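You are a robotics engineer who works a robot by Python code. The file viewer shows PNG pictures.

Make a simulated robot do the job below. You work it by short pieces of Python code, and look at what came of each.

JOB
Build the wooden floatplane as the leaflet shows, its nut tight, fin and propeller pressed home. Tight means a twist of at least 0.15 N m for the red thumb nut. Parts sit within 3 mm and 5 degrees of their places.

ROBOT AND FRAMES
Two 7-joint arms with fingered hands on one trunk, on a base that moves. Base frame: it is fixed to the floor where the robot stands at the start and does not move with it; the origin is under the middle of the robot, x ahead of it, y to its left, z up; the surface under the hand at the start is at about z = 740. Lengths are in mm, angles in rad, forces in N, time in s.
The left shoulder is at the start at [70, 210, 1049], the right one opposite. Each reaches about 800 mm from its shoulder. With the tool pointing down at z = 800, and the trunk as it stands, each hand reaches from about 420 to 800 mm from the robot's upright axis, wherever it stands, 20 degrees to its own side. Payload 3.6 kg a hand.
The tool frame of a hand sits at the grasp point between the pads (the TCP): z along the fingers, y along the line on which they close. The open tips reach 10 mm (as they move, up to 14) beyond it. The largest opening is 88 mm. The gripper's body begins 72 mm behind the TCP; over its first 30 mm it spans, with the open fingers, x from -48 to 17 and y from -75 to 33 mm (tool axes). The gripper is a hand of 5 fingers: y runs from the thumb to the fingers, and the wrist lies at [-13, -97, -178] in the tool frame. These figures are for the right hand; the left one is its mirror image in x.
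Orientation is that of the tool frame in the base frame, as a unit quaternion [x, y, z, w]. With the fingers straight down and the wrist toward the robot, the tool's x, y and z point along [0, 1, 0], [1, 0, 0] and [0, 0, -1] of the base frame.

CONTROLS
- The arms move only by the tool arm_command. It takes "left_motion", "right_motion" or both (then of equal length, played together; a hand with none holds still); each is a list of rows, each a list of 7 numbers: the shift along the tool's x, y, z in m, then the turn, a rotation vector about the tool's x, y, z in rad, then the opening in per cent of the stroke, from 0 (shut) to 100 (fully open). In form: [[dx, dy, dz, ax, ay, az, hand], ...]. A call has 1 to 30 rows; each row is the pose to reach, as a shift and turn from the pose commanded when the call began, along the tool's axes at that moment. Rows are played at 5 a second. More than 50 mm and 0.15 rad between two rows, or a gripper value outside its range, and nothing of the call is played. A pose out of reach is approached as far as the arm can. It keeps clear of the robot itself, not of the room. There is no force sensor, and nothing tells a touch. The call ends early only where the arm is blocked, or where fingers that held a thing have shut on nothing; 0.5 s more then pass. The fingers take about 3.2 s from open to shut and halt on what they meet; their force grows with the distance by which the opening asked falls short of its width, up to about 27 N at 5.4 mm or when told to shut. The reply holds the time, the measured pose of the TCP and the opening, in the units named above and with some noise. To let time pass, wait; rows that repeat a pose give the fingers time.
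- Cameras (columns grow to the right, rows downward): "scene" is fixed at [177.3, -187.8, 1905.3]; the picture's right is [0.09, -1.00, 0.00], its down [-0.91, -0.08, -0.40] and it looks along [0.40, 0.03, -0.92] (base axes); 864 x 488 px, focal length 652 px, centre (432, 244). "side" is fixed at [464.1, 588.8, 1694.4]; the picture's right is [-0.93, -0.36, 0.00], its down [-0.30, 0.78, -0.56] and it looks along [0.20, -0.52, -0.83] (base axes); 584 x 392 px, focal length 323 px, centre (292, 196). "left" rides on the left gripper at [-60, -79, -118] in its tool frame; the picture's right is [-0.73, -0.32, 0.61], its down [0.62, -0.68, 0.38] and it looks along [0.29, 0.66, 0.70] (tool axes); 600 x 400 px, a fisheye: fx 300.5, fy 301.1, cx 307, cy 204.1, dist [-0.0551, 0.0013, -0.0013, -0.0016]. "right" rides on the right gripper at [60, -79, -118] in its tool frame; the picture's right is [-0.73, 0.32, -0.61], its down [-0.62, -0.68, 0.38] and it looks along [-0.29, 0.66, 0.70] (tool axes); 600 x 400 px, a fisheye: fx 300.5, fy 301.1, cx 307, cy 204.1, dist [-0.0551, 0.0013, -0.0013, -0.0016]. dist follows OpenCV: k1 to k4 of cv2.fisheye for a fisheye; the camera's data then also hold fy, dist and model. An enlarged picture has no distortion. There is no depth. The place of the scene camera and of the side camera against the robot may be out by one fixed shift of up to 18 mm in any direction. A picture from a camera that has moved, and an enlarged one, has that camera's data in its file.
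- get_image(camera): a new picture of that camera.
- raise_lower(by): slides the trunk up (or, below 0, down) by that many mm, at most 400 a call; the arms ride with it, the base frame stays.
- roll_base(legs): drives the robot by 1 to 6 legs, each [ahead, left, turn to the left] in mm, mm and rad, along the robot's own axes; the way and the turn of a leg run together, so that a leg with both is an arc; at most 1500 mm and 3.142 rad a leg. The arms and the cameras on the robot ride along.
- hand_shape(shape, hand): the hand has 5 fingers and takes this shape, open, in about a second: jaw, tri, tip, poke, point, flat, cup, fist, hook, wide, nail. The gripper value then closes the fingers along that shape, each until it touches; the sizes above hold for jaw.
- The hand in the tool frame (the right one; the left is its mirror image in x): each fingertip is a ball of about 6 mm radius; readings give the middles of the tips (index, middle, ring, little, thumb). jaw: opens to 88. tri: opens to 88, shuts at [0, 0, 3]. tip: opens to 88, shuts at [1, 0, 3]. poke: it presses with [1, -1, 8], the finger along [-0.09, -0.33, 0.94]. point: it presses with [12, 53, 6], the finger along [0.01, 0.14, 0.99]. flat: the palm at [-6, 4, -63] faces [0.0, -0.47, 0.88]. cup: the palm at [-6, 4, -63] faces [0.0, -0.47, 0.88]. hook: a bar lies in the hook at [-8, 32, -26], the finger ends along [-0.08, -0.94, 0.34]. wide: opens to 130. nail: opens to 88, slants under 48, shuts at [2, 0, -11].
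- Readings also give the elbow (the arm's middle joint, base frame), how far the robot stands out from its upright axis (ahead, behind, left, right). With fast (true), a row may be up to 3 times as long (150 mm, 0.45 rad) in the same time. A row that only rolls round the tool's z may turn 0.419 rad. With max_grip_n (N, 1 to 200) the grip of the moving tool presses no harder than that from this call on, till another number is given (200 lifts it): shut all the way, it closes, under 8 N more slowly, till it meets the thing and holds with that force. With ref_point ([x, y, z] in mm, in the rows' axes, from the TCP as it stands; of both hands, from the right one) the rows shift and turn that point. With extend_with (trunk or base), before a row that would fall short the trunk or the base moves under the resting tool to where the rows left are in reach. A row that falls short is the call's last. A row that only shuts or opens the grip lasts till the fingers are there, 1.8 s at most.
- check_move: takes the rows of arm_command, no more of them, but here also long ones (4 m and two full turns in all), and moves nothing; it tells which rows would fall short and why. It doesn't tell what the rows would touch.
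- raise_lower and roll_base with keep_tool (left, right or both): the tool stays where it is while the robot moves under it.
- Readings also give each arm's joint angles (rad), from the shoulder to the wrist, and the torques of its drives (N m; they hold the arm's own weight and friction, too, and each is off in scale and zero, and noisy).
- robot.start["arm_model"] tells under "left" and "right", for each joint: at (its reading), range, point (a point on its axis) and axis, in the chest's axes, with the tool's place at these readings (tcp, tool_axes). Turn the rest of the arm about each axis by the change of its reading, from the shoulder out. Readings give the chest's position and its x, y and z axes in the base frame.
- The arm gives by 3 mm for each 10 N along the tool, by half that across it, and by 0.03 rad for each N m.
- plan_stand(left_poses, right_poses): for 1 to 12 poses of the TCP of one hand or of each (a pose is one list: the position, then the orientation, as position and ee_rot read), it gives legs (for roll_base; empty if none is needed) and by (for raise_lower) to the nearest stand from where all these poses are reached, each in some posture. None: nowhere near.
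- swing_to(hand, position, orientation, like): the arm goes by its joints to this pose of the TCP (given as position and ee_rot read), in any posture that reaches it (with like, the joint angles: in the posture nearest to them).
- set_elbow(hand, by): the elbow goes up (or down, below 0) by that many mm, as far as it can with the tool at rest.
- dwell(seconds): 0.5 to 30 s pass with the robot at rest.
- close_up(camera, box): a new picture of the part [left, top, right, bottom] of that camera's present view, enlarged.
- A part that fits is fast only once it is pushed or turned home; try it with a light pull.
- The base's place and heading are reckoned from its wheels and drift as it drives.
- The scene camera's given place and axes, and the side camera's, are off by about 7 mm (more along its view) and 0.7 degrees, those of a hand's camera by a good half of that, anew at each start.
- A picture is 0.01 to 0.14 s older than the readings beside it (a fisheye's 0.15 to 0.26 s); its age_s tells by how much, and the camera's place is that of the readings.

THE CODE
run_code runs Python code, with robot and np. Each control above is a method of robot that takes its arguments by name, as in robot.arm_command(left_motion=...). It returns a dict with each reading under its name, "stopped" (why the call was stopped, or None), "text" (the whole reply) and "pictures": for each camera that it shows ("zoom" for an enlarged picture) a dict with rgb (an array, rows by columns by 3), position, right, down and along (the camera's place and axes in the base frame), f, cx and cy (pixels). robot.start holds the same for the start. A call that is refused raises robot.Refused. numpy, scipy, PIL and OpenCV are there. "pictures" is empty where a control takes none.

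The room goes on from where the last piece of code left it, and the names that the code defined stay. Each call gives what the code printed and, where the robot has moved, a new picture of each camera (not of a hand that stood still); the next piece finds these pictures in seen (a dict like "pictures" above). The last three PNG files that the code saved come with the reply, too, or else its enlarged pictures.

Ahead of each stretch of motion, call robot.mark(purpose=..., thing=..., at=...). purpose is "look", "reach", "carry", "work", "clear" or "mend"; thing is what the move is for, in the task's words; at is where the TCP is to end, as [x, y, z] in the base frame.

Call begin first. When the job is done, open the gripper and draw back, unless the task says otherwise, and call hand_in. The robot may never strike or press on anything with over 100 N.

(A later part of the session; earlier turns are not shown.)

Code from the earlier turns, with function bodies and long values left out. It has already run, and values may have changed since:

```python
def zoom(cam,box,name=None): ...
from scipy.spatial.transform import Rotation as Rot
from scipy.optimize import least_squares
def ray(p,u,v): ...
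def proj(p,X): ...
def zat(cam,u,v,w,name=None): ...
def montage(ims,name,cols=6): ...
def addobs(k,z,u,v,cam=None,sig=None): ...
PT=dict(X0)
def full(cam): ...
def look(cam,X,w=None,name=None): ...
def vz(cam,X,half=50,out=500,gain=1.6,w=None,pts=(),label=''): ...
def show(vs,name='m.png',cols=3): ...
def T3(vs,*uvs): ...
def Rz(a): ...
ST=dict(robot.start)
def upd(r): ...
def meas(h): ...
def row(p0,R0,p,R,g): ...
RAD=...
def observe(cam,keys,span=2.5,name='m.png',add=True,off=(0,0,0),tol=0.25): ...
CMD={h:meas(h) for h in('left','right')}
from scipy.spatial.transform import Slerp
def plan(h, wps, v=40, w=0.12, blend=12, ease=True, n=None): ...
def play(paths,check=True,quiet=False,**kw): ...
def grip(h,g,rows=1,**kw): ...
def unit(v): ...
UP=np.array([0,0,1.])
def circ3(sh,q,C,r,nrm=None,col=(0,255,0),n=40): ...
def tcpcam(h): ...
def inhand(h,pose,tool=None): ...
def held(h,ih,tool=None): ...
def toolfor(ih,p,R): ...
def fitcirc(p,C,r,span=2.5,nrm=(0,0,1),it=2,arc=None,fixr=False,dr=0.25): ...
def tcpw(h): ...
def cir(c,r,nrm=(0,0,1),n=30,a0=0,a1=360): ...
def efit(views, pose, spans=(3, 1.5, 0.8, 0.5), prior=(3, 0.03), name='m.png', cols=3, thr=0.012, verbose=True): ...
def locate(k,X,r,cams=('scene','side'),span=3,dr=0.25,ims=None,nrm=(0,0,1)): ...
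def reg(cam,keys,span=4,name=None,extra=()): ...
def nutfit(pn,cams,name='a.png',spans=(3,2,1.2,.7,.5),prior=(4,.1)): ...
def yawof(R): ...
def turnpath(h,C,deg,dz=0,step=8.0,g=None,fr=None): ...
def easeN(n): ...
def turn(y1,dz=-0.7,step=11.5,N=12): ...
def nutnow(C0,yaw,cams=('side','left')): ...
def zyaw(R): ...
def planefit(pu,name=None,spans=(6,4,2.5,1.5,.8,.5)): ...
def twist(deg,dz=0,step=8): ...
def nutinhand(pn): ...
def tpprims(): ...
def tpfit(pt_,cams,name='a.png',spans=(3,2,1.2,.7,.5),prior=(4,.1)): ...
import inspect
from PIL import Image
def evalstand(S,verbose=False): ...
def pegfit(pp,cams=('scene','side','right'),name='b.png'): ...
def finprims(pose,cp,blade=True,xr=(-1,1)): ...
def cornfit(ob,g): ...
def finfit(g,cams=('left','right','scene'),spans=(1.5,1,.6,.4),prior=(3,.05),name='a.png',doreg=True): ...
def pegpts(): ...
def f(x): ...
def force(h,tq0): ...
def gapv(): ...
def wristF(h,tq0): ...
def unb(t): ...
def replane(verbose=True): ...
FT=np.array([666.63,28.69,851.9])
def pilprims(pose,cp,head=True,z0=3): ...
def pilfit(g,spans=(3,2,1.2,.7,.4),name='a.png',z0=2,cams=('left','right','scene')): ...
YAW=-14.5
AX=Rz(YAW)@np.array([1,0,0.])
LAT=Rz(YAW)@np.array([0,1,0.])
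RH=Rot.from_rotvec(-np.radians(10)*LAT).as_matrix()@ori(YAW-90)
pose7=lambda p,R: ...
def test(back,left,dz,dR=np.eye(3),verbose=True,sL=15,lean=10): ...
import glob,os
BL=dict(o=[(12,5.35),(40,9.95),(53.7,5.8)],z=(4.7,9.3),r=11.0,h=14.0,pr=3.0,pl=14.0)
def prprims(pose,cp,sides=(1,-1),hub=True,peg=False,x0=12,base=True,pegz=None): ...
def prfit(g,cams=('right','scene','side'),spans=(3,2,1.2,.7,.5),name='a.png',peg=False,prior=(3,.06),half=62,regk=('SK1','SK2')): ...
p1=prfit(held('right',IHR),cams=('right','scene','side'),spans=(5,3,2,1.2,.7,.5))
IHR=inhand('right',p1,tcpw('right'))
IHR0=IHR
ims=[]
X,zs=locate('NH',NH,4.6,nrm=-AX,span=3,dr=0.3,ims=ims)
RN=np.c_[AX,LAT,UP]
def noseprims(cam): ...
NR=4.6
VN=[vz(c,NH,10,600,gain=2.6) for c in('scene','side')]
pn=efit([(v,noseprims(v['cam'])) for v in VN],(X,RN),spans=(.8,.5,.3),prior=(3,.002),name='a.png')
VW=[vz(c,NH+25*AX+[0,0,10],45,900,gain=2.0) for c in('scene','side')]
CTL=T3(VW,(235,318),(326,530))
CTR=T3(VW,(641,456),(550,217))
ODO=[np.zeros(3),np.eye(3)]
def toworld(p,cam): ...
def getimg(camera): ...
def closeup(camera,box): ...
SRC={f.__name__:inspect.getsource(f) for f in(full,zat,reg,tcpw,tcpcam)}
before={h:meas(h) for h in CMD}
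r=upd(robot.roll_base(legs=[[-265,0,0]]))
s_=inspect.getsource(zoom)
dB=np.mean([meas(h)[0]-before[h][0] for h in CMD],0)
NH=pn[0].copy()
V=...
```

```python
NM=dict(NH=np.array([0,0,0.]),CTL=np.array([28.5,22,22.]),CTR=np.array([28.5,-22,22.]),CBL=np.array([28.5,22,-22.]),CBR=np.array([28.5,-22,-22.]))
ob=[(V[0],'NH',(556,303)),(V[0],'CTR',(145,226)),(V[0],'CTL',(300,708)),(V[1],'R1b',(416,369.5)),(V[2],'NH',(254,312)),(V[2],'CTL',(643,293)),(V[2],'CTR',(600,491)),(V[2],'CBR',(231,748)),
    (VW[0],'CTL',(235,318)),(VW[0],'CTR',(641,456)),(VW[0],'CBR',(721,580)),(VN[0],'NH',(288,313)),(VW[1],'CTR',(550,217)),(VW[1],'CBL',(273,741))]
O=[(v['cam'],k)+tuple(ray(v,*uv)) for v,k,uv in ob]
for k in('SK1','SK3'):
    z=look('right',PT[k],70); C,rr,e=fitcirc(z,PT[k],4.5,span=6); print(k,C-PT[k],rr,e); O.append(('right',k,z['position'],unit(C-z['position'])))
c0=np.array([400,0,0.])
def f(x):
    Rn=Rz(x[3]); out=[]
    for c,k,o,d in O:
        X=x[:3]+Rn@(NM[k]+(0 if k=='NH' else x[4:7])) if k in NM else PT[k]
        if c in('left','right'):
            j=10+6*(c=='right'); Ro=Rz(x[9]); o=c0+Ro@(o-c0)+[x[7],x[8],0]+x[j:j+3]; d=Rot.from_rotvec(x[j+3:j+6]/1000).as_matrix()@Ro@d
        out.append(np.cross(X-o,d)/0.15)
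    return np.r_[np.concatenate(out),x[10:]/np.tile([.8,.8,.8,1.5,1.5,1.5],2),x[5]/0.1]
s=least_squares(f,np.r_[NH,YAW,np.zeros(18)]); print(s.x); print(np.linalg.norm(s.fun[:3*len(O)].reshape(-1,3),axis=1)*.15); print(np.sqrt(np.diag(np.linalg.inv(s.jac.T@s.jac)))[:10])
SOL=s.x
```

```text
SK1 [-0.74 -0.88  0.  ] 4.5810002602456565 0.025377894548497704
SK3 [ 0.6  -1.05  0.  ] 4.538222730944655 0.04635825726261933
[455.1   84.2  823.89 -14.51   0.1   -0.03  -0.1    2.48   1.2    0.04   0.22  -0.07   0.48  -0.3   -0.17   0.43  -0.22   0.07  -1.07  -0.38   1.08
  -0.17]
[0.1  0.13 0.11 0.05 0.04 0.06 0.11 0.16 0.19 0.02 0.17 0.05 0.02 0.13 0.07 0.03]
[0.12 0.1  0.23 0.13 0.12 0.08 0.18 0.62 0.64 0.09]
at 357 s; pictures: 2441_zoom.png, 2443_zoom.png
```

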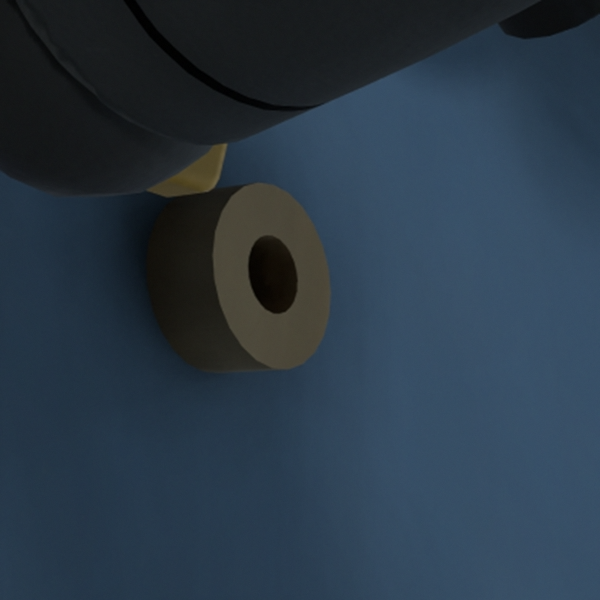

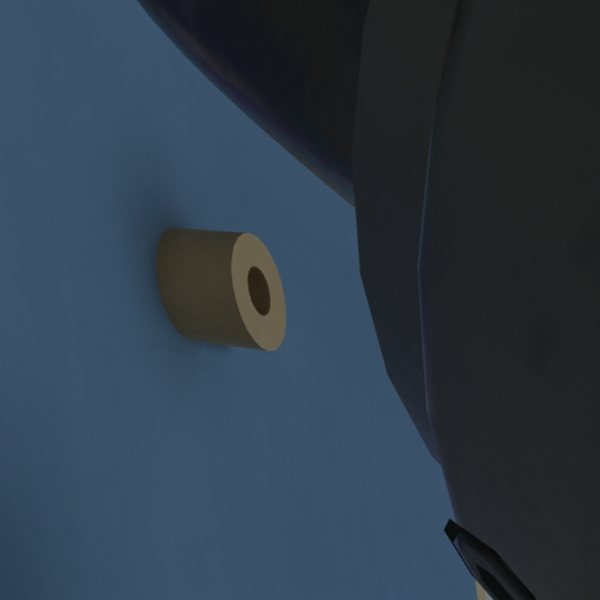

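```python
ODO[0]=np.array([2.5,1.2,0]); NH=SOL[:3].copy(); PT['NH']=NH
for k in NM:
    if k!='NH': NM[k]=NM[k]+[0.1,0,-0.1]
def meas(h): return np.array(ST[h+'_position'],float)+ODO[0],Rot.from_quat(ST[h+'_ee_rot']).as_matrix()
for h in CMD: CMD[h]=(CMD[h][0]+ODO[0],CMD[h][1])
RPR=np.c_[LAT,-UP,-AX]; print(np.linalg.det(RPR))
IHR=(np.array([0.05,0.1,12.6]),Rot.from_rotvec([0.03,-0.012,0.028]).as_matrix()@np.diag([-1,1,-1.])); print(IHR[1],IHR0[1])
pt,Rt=toolfor(IHR,NH-24*AX,RPR); pt=pt-np.array([-1.5,-0.3,-2.5]); print(pt,Rt)
sl=Slerp([0,1],Rot.from_matrix([CMD['right'][1],Rt]))
pr=plan('right',[(NH-70*AX-85*LAT+[0,0,18],sl(0.62).as_matrix(),0),(pt-20*AX,Rt,0),(pt,Rt,0)],v=22,w=0.115,blend=10)
GL=NH+16.5*AX+[0,0,8]-np.array([-2.3,0.8,0.8])
pl=plan('left',[(GL+[0,0,52]-9*AX,RH,72),(GL,RH,68)],v=22,blend=10)
print(len(pl),len(pr))
HB=np.array([[a,b,c] for a in(-48,20) for b,c in((35,-30),(35,-100),(-75,-75),(-75,-102))]+[[60,-79,-118],[54,10,6],[-54,10,6],[0,0,27],[7,24,9],[-7,24,9]])
for p,R,g in pr:
    Q=(p+HB@R.T-NH)@RN; print(((p-NH)@RN).round(0),'min z',round(Q[:,2].min()+NH[2]),'max s',round(Q[:,0].max()))
n=len(pr); print(robot.check_move(right_motion=[row(*CMD['right'],*q) for q in pr],left_motion=[row(*CMD['left'],*q) for q in pl+[pl[-1]]*(n-len(pl))])['text'])
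```

```text
1.0
[[-1.   -0.03  0.01]
 [-0.03  1.    0.03]
 [-0.01  0.03 -1.  ]] [[-1.   -0.03  0.01]
 [-0.03  1.    0.05]
 [-0.01  0.05 -1.  ]]
[421.23  93.86 826.87] [[-0.26 -0.04  0.96]
 [-0.96 -0.02 -0.26]
 [ 0.03 -1.   -0.03]]
10 21
[  -5. -201.   -2.] min z 795 max s 49
[  -9. -193.   -1.] min z 796 max s 44
[ -15. -182.    1.] min z 799 max s 37
[ -21. -172.    3.] min z 801 max s 30
[ -27. -161.    5.] min z 804 max s 22
[ -33. -151.    7.] min z 806 max s 14
[ -39. -140.    8.] min z 808 max s 6
[ -45. -130.   10.] min z 808 max s -3
[ -51. -119.   12.] min z 809 max s -11
[ -57. -109.   14.] min z 811 max s -20
[-63. -98.  16.] min z 812 max s -30
[-68. -87.  17.] min z 814 max s -38
[-68. -76.  16.] min z 814 max s -42
[-66. -64.  14.] min z 812 max s -43
[-64. -51.  12.] min z 809 max s -40
[-62. -39.  10.] min z 805 max s -37
[-60. -27.   8.] min z 801 max s -34
[-58. -15.   6.] min z 797 max s -31
[-54.  -3.   4.] min z 794 max s -27
[-43.   1.   3.] min z 792 max s -16
[-35.   1.   3.] min z 791 max s -8
every row is in reach
left fingertips at the last pose, as now bent (base frame): [[455.0, 47.0, 829.0], [470.0, 43.0, 830.0], [484.0, 80.0, 882.0], [492.0, 77.0, 890.0], [479.0, 110.0, 830.0]]
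right fingertips at the last pose, as now bent (base frame): [[420.0, 85.0, 814.0], [424.0, 100.0, 813.0], [372.0, 129.0, 831.0], [371.0, 139.0, 831.0], [422.0, 94.0, 841.0]]
at 357 s; pictures: scene, side
```

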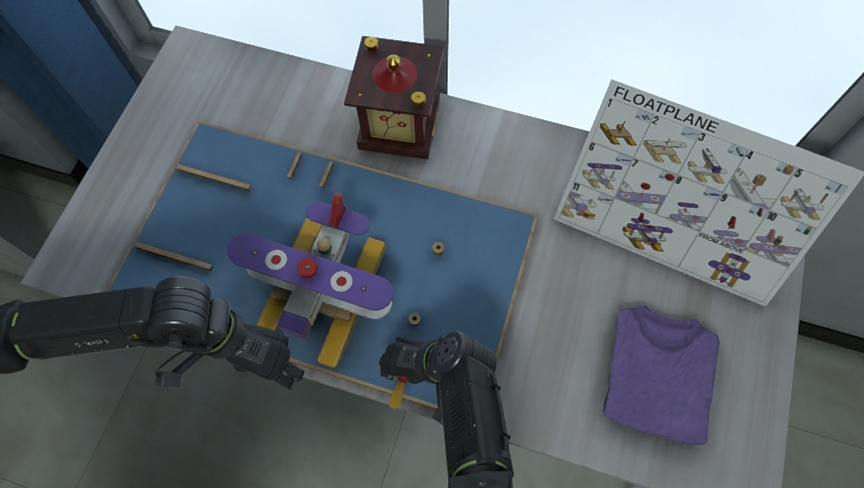

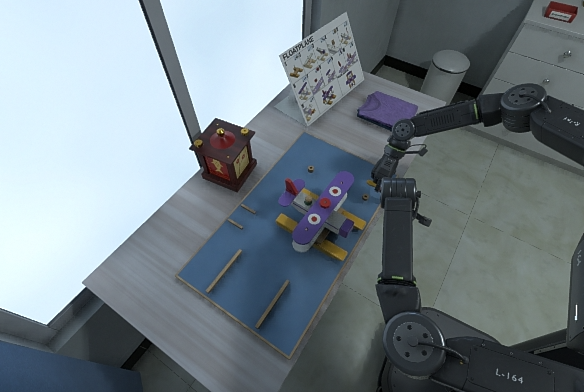

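```python
play({'left':pl,'right':pr}); print(ST['right_fingertips'],ST['left_fingertips'])
g=held('right',IHR,tcpw('right')); print((g[0]-NH)@RN)
NP=lambda: [NH+RN@NM[k] for k in NM]
V=[vz(c,NH-8*AX,62,800,gain=2.4,w={'right':260,'left':260}.get(c),pts=NP()) for c in('left','right','scene','side')]; show(V,'a.png',2)
```

```text
left t 362.3 cmd [473.38  79.27 831.09] meas-cmd [-1.58  0.93  1.51] mrad [ 2.13  0.61 -0.45] w 59.9 q [1.045, 0.061, -1.292, 0.853, -1.606, 0.923, 1.948] chest z 1223.8
right t 362.3 cmd [421.23  93.86 826.87] meas-cmd [ 0.67  0.54 -2.57] mrad [-2.23  6.03 -0.64] w 14.1 q [1.278, 0.216, -2.251, 1.682, 0.248, -1.374, -0.911] chest z 1223.8
[[6.7, 11.5, 3.0], [-7.2, 12.0, 3.3], [-21.9, -4.1, -55.1], [-31.5, -4.5, -59.0], [0.3, -15.4, 2.2]] [[-8.0, 36.1, 2.9], [7.3, 36.3, 3.0], [20.6, -5.0, -45.5], [30.1, -6.9, -52.1], [-0.7, -36.4, 2.4]]
right unregistered true-cmd [-1.45  0.31 -2.7 ] [-3.51  6.31  1.24]
[-24.11   0.61  -0.26]
at 362 s; pictures: scene, right, left, side, a.png
```

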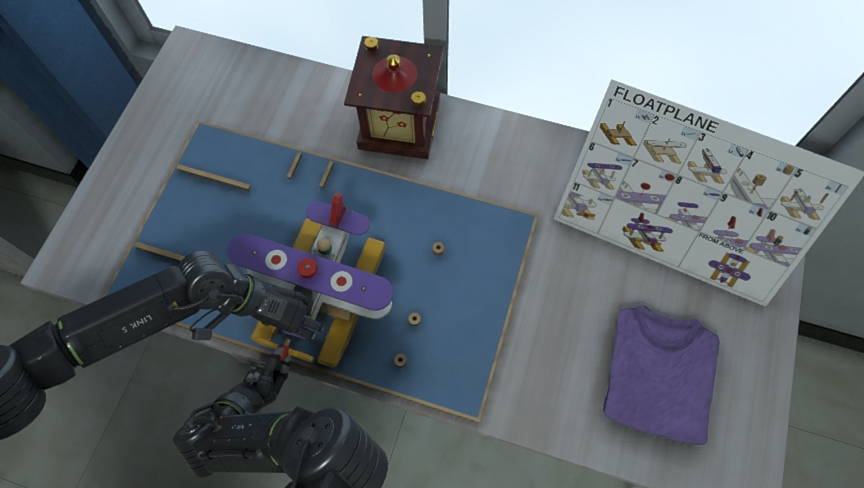

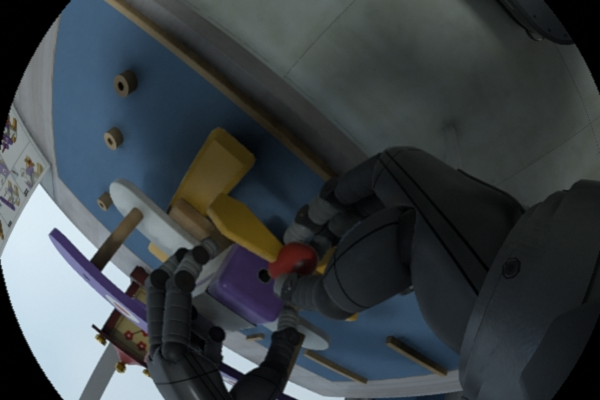

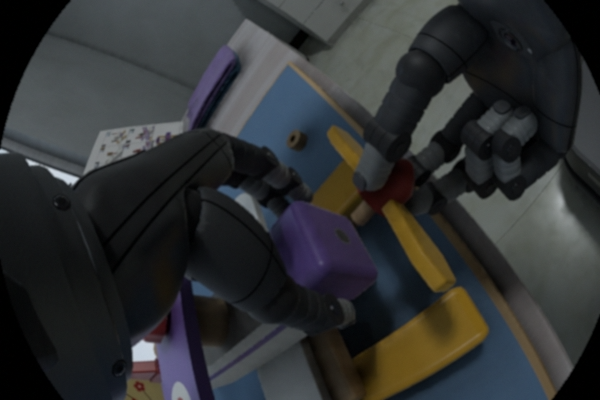

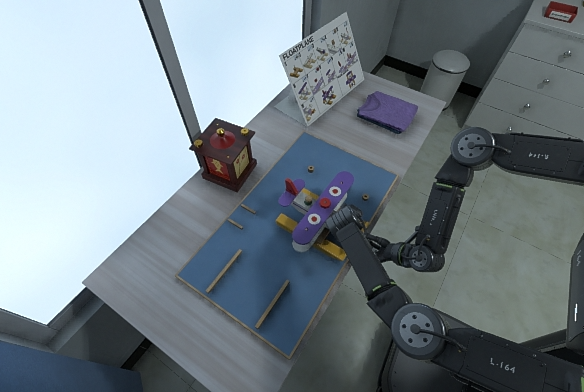

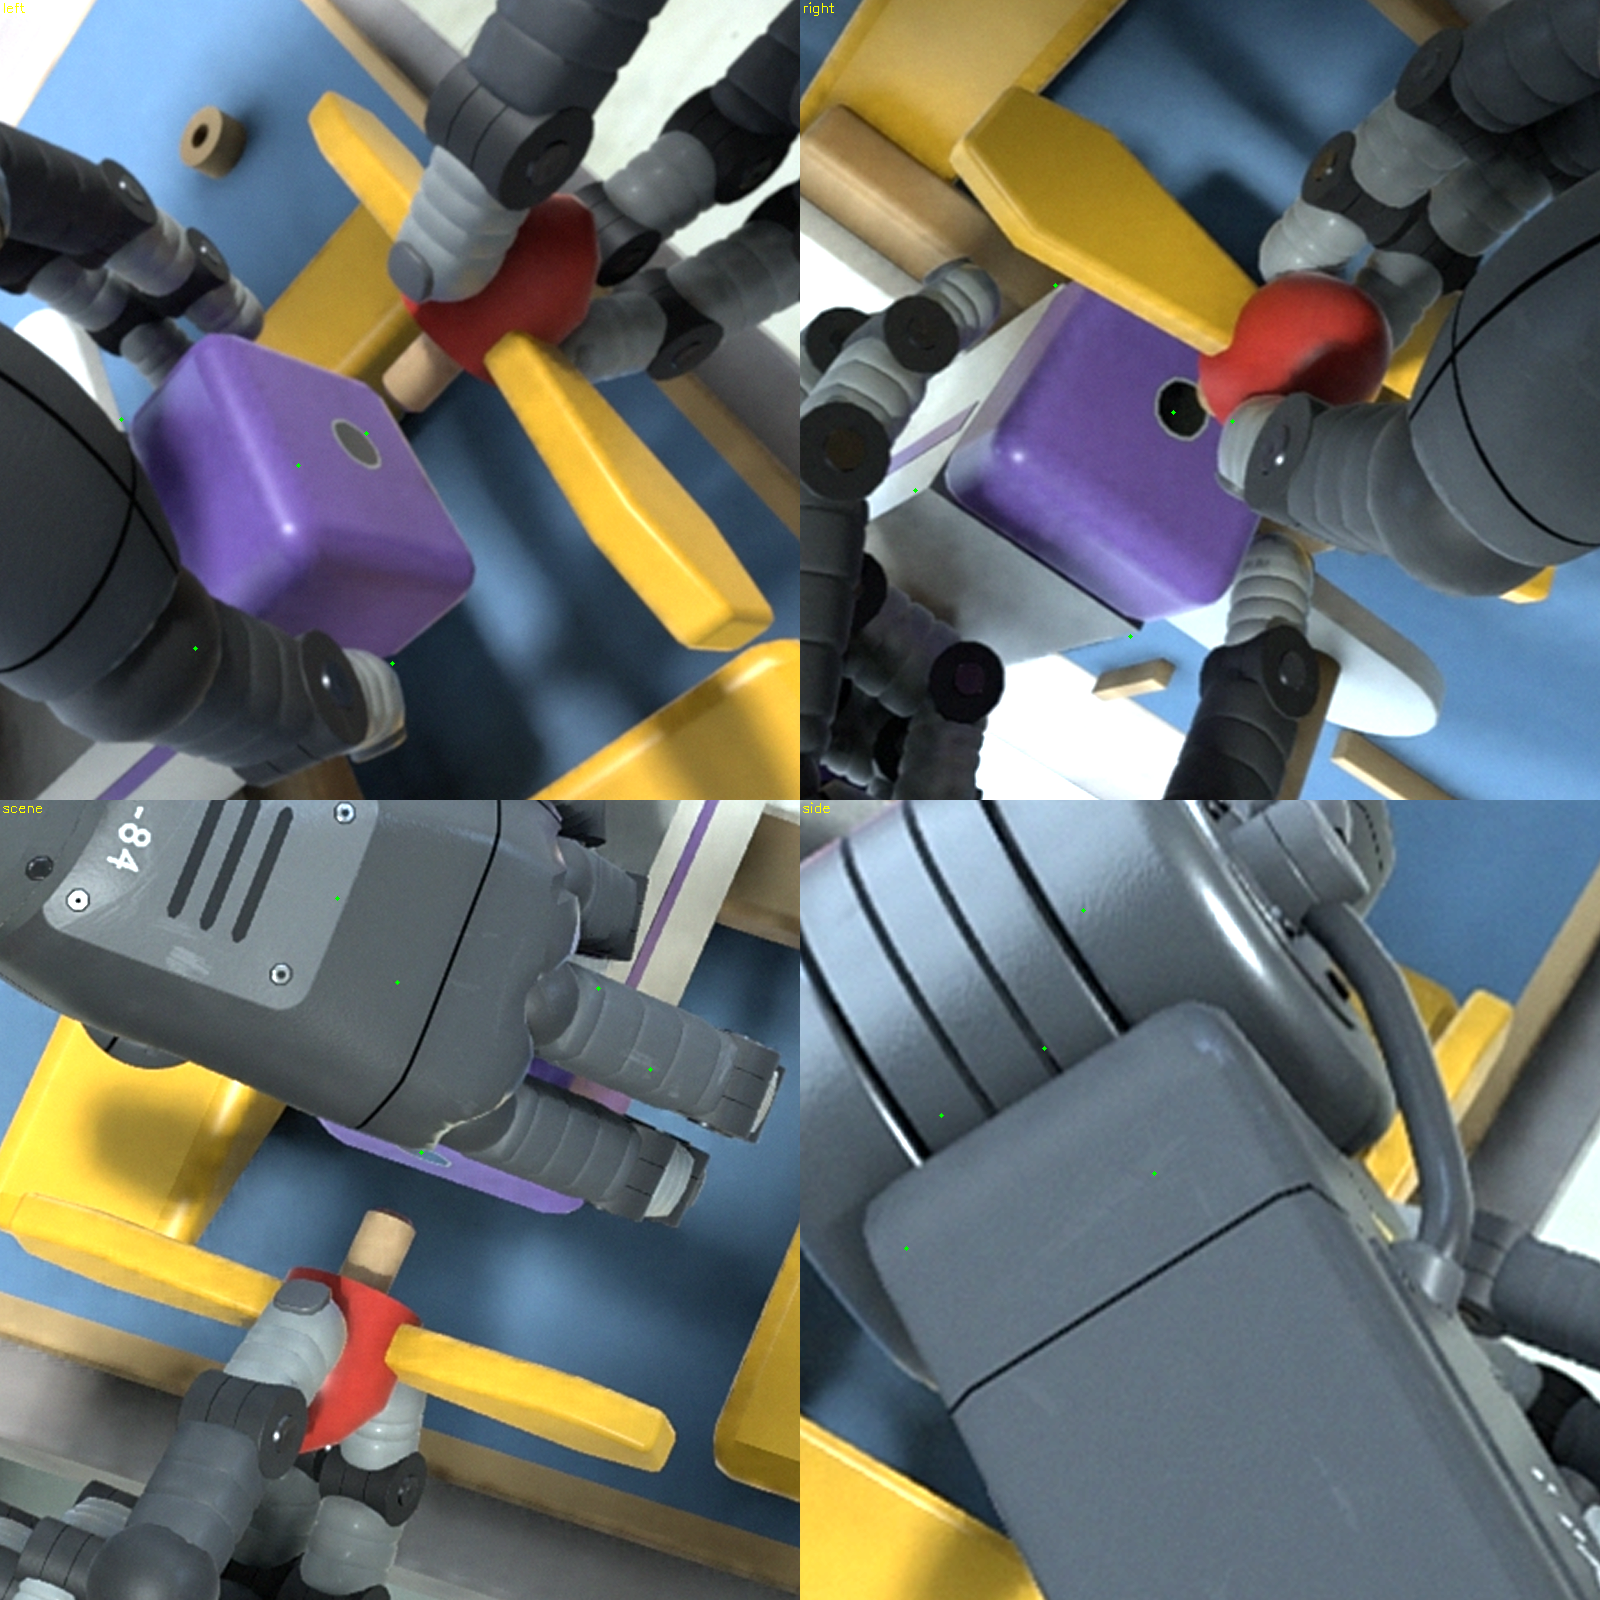

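```python
observe('scene',['R1b','R2b','SK1','SK2'],add=False,name=None,span=6); observe('side',['R1b','R2b','SK1'],add=False,name=None,span=6)
reg('right',['SK1','SK2'])
x,R=tcpw('left'); print(((x+np.array(ST['left_fingertips'])@R.T)-NH)@RN)
V=[vz('right',NH+55*AX+[0,0,55],60,800,gain=3.5,w=200),vz('left',NH+55*AX+[0,0,50]+20*LAT,60,800,gain=3.5,w=260),vz('scene',NH+60*AX+[0,0,55],90,800,gain=2.4),vz('side',NH+60*AX+[0,0,55],90,800,gain=2.4)]; show(V,'a.png',2)
```

```text
scene R1b [0.   0.01 0.  ] 18.07 0.0 True
scene R2b [ 0.01 -0.    0.  ] 18.07 0.02 True
scene SK1 [ 0.04 -0.03  0.  ] 4.43 0.02 True
scene SK2 [-0.03 -0.03  0.  ] 4.44 0.02 True
side R1b [0.01 0.02 0.  ] 18.12 0.03 True
side R2b [-0.05  0.    0.  ] 18.11 0.03 True
side SK1 [-3.23  2.49  0.  ] 4.14 0.16 False
reg right [-0.5  -0.3  -0.55  0.48 -2.05  0.33] SK1:0.04 SK2:0.03
left unregistered true-cmd [-0.87  0.55  0.47] [ 0.33  0.37 -0.19]
[[ 10.56 -35.98   3.42]
 [ 25.65 -36.19   5.97]
 [ 30.35   5.1   56.05]
 [ 38.57   7.    64.19]
 [ 17.68  36.51   5.19]]
at 362 s; pictures: a.png
```

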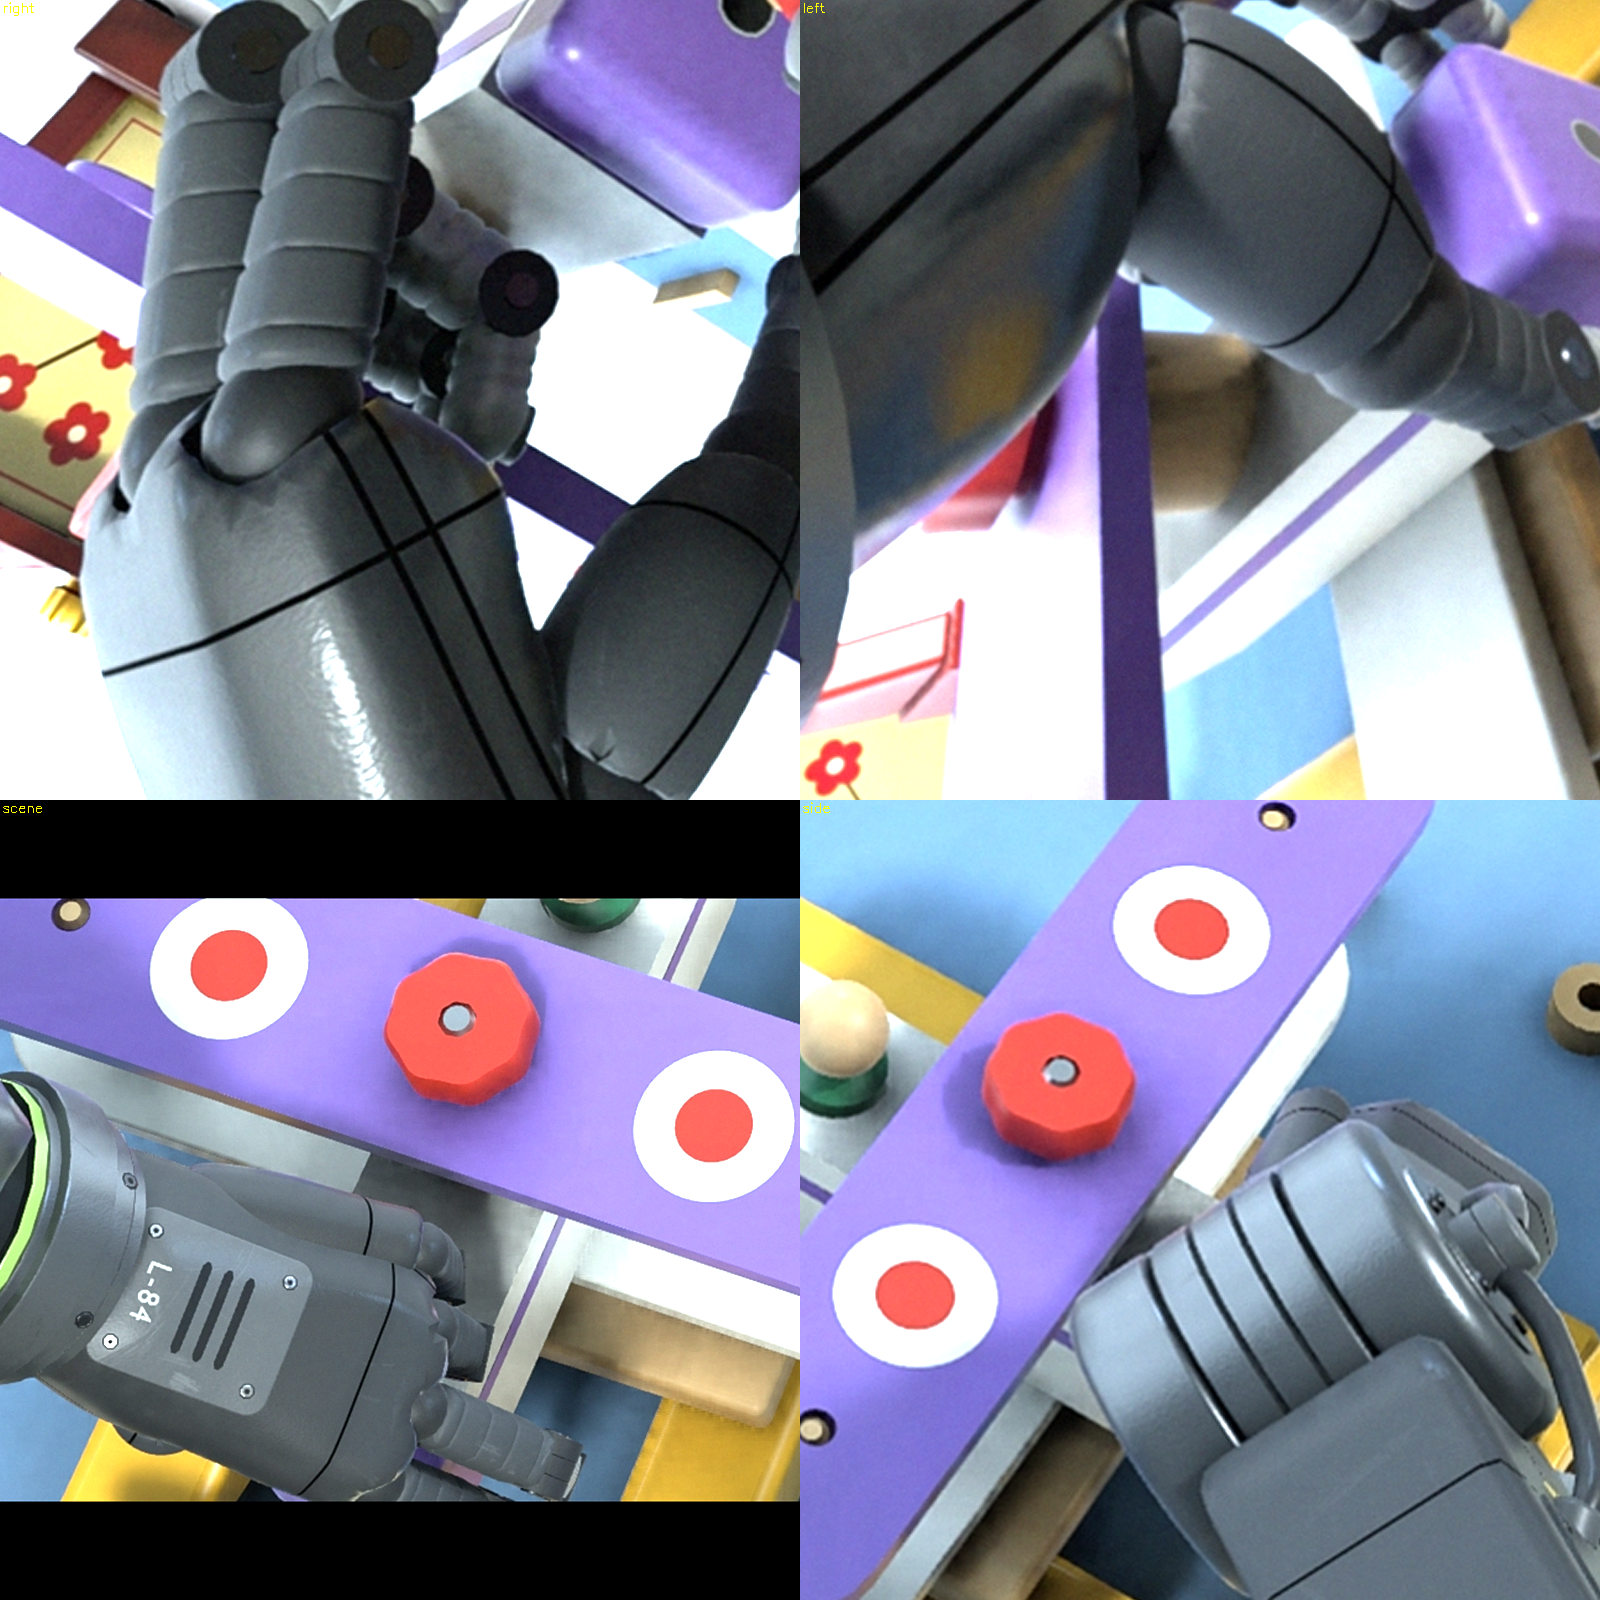

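```python
robot.mark(purpose='work',thing='fuselage nose',at=CMD['left'][0].tolist())
TQL=np.array(ST['left_joint torques']); TQR=np.array(ST['right_joint torques'])
grip('left',0,max_grip_n=18); print(ST['left_fingertips'],ST['right_fingertips']); force('left',TQL); TQR=(TQR+np.array(ST['right_joint torques']))/2
observe('scene',['R1b','R2b'],add=False,name=None,span=6)
V=[vz(c,NH-8*AX,30,800,gain=2.6,w={'right':140,'left':140}.get(c),pts=NP()) for c in('left','right','scene')]+[vz('scene',FT+[0,0,15],30,800,gain=2.4)]; show(V,'a.png',2)
p5=finfit((FT+0.7*LAT+[0,0,0.5],Rz(YAW)),cams=('scene','side'),spans=(2,1.0,.6,.4),prior=(3,.01),name=None); print((p5[0]-FT)@Rz(YAW))
```

```text
left t 364.1 cmd [473.38  79.27 831.09] meas-cmd [-1.58  0.73  1.21] mrad [1.96 0.63 1.53] w 36.6 q [1.045, 0.061, -1.293, 0.855, -1.606, 0.922, 1.951] chest z 1223.8
[[-7.8, 23.9, 3.2], [7.0, 23.9, 3.2], [21.0, -6.3, -50.8], [30.5, -6.5, -56.4], [0.3, -28.2, 3.1]] [[6.7, 11.5, 3.0], [-7.2, 12.0, 3.3], [-21.9, -4.1, -55.1], [-31.5, -4.5, -59.0], [0.3, -15.4, 2.2]]
left force exerted [-0.91  0.84  1.28]
scene R1b [-0.05  0.    0.  ] 18.06 0.02 True
scene R2b [ 0.02 -0.01  0.  ] 18.07 0.02 True
efit [666.78  29.39 852.63] ypr [-15.11  -0.06  -0.29] sd [0.09 0.06 0.11] [0.41 0.4  0.23] scene:128/0.10 side:133/0.07
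[-0.03  0.71  0.73]
at 364 s; pictures: scene, left, side, a.png
```

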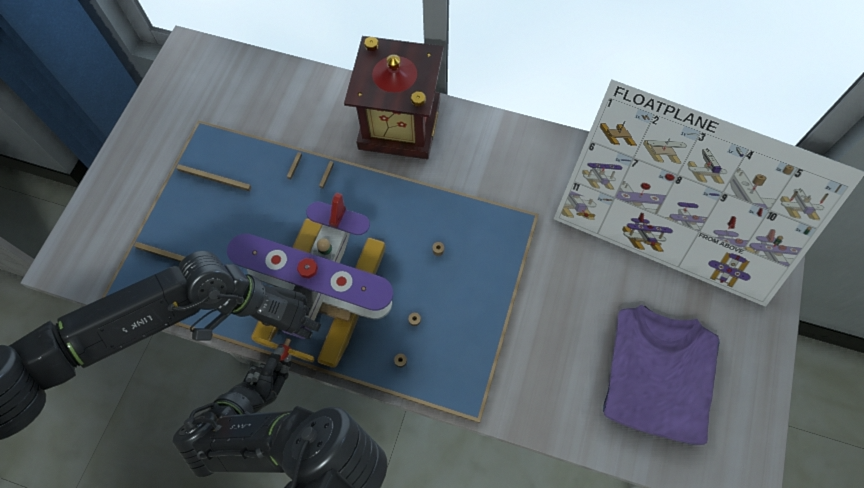

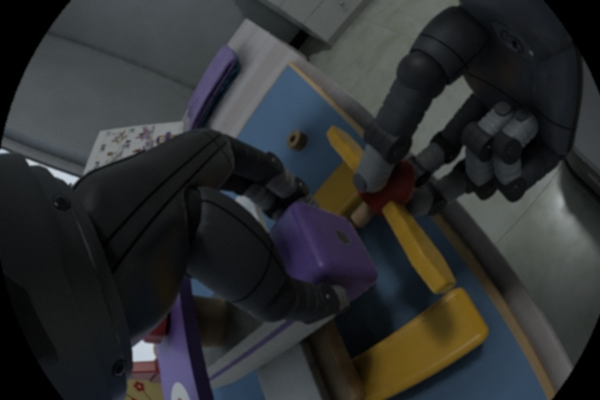

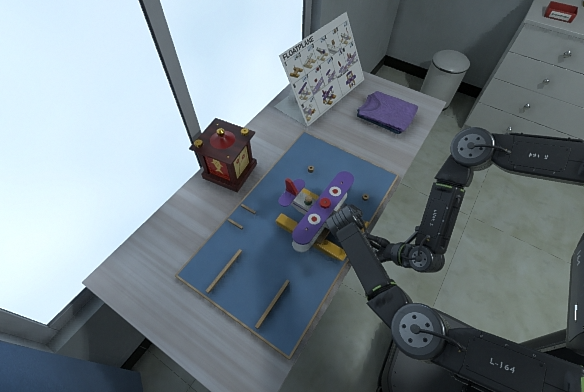

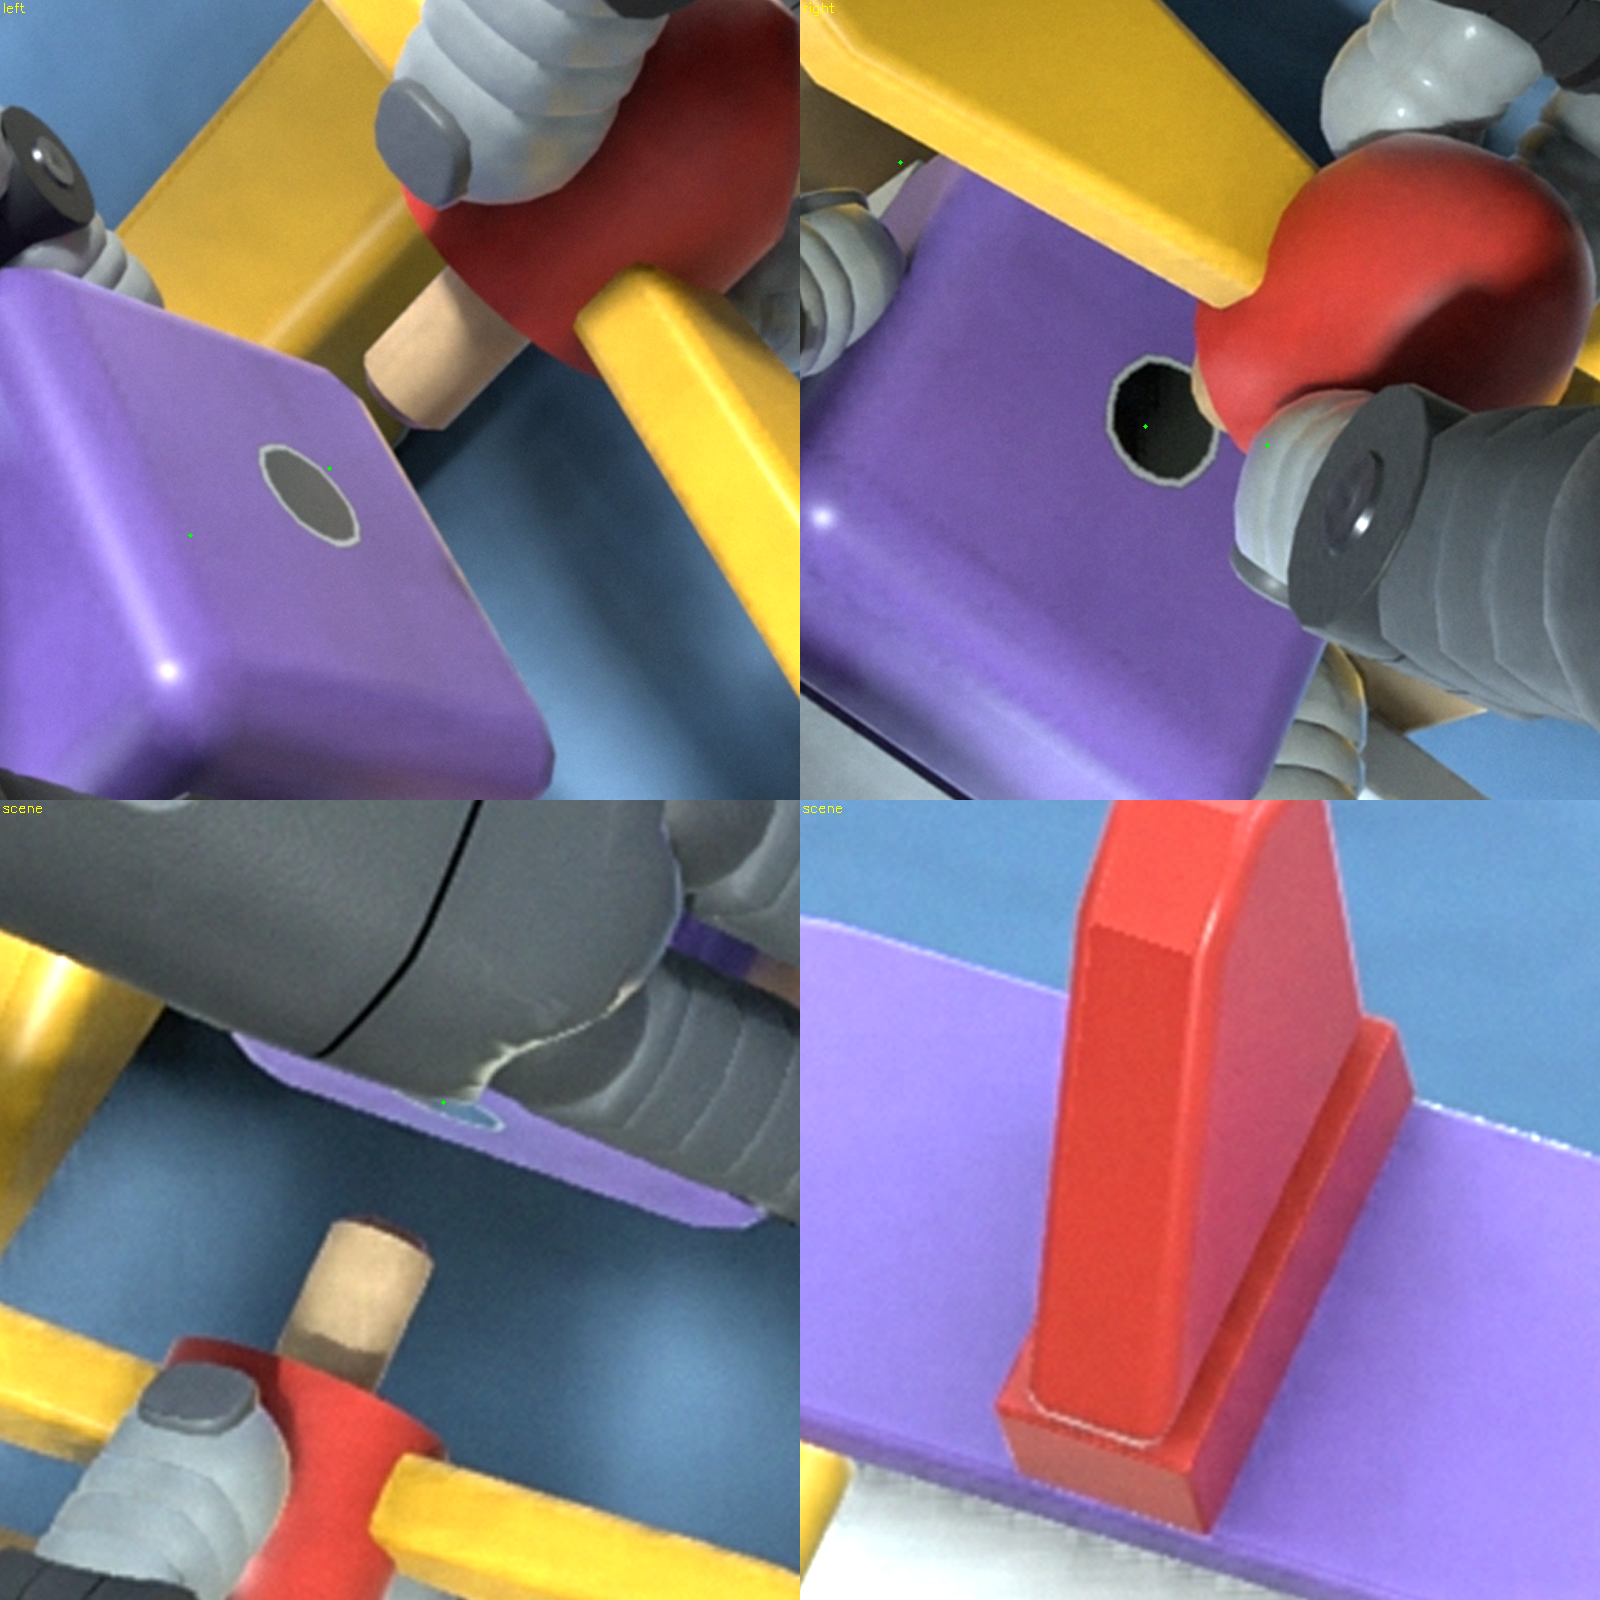

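```python
def regn(cam,uv=None,v=None):
    if uv is None:
        v=look(cam,NH,70); C,rr,e=fitcirc(v,NH,4.6,span=3.5,nrm=-AX,dr=0.1); uv=proj(v,C); print(cam,'hole r',round(rr,2),round(e,2))
    reg(cam,['SK1','SK2'] if cam=='right' else ['SK2'],extra=[('NH',v,uv)]*3)
regn('left',(310,496),V[0]); regn('right',(362.5,421),V[1]); regn('left'); regn('right')
BL.update(pr=4.0,pl=14.0)
def prfit2(g,spans=(3,2,1.2,.7,.5),name='a.png',prior=(3,.06),pegz=(-3,-12),tip=True,cams=('left','right','scene')):
    V=[vz(c,g[0]+g[1]@[0,0,0],64,700,gain=2.4,w={'right':260,'left':280}.get(c)) for c in cams]; L=[]
    for v in V:
        c=v['cam']; pr=prprims(g,v['position'],sides=(-1,) if c=='right' else (1,-1),hub=False,peg=c!='right' and pegz is not None,x0=17,pegz=pegz)
        if tip and c!='right':
            cc=g[1].T@(v['position']-g[0]); a=np.degrees(np.arctan2(cc[1],cc[0])); pr.append(cir([0,0,-12.6],4,n=14,a0=a-70,a1=a+70))
        L.append((v,pr)); circ3(v['show'],v,NH,4.6,AX,col=(255,0,0),n=24)
    p=efit(L,g,spans=spans,prior=prior,name=name,verbose=False)
    print('base',(p[0]-NH)@RN,'tip',(p[0]-14*p[1][:,2]-NH)@RN,'rot err (about AX,LAT,UP)',np.degrees(RN.T@Rot.from_matrix(p[1]@RPR.T).as_rotvec())); return p
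pq=prfit2(held('right',IHR,tcpw('right'))); pq=prfit2(pq,spans=(1,.7,.5,.4))
```

```text
reg left [ 1.38 -2.05  0.6  -0.33  1.25 -0.62] SK2:0.04 NH:0.03 NH:0.03 NH:0.03
reg right [-0.61  0.19 -1.03  0.3  -3.28 -0.53] SK1:0.06 SK2:0.02 NH:0.01 NH:0.01 NH:0.01
left hole r 4.45 0.03
reg left [ 1.4  -1.92  0.49 -0.1   1.15 -0.61] SK2:0.03 NH:0.02 NH:0.02 NH:0.02
right hole r 4.44 0.05
reg right [-0.7   0.28 -1.09  0.15 -3.06 -0.  ] SK1:0.05 SK2:0.02 NH:0.01 NH:0.01 NH:0.01
right registered true-cmd [-1.64 -0.83 -1.29] [-7.26  5.21 -0.94]
base [-24.14  -0.45   1.42] tip [-10.25  -0.34  -0.33] rot err (about AX,LAT,UP) [0.54 7.17 0.39]
base [-24.11  -0.44   1.36] tip [-10.23  -0.34  -0.41] rot err (about AX,LAT,UP) [0.52 7.29 0.37]
at 364 s; pictures: none, as the robot has not moved
```

```python
pq=prfit2(pq,spans=(1,.7,.5,.4),name='b.png'); x,R=tcpw('right'); print('in tool',R.T@(pq[0]-x),'axis',R.T@pq[1][:,2])
```

```text
base [-24.11  -0.44   1.35] tip [-10.23  -0.34  -0.41] rot err (about AX,LAT,UP) [0.51 7.26 0.36]
right registered true-cmd [-1.64 -0.83 -1.29] [-7.26  5.21 -0.94]
in tool [-0.06 -0.08 12.49] axis [ 0.02 -0.09 -1.  ]
at 364 s; pictures: none, as the robot has not moved
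```

```python
import time
print(os.getcwd(),[(f,round(time.time()-os.path.getmtime(f))) for f in glob.glob('*.png')])
Image.open('b.png').save('d.png')
```

```text
/workdir/runs/start0 [('leaf.png', 4483), ('a.png', 26), ('c.png', 221), ('m.png', 1833), ('b.png', 10)]
at 364 s; pictures: none, as the robot has not moved
```

View /workdir/runs/start0/b.png

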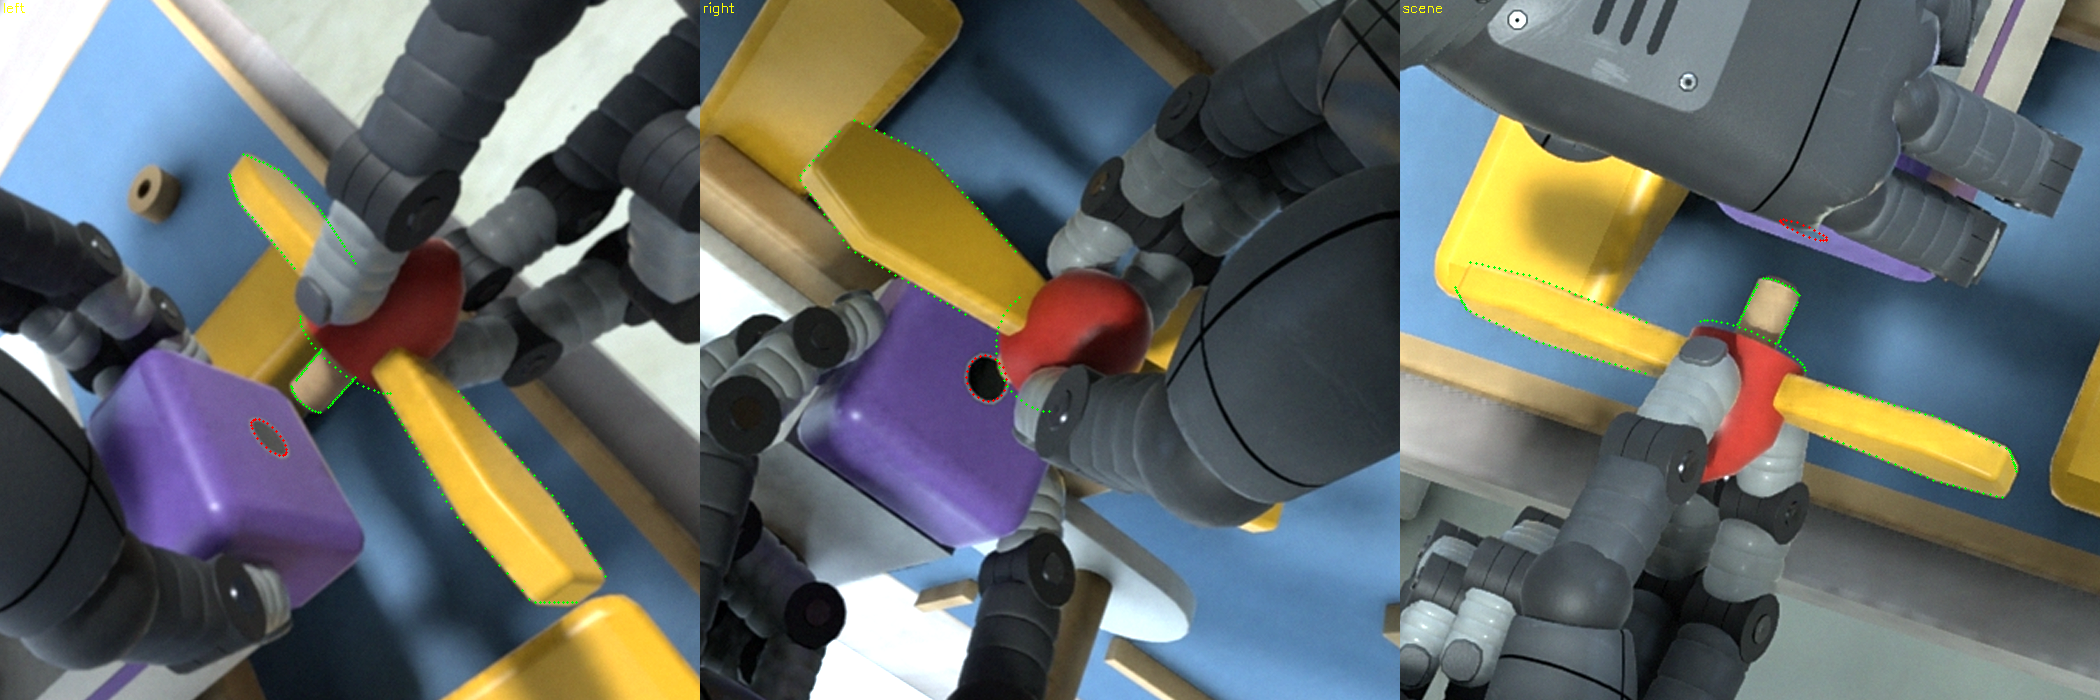

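```python
def prview(p,name='a.png',half=28):
    V=[vz(c,p[0]+p[1]@[0,0,3],half,640,gain=2.6,w={'right':140,'left':140}.get(c)) for c in('left','right','scene')]
    for v in V:
        for z,r in((-12.6,4),(-5,4),(0.5,11),(14,11),(20,7.5),(25,2)): circ3(v['show'],v,p[0]+p[1]@[0,0,z],r,p[1][:,2],n=int(12+3*r))
        circ3(v['show'],v,NH,4.45,AX,col=(255,0,0),n=24)
    show(V,name); return V
V=prview(pq)
```

```text
at 364 s; pictures: a.png
```

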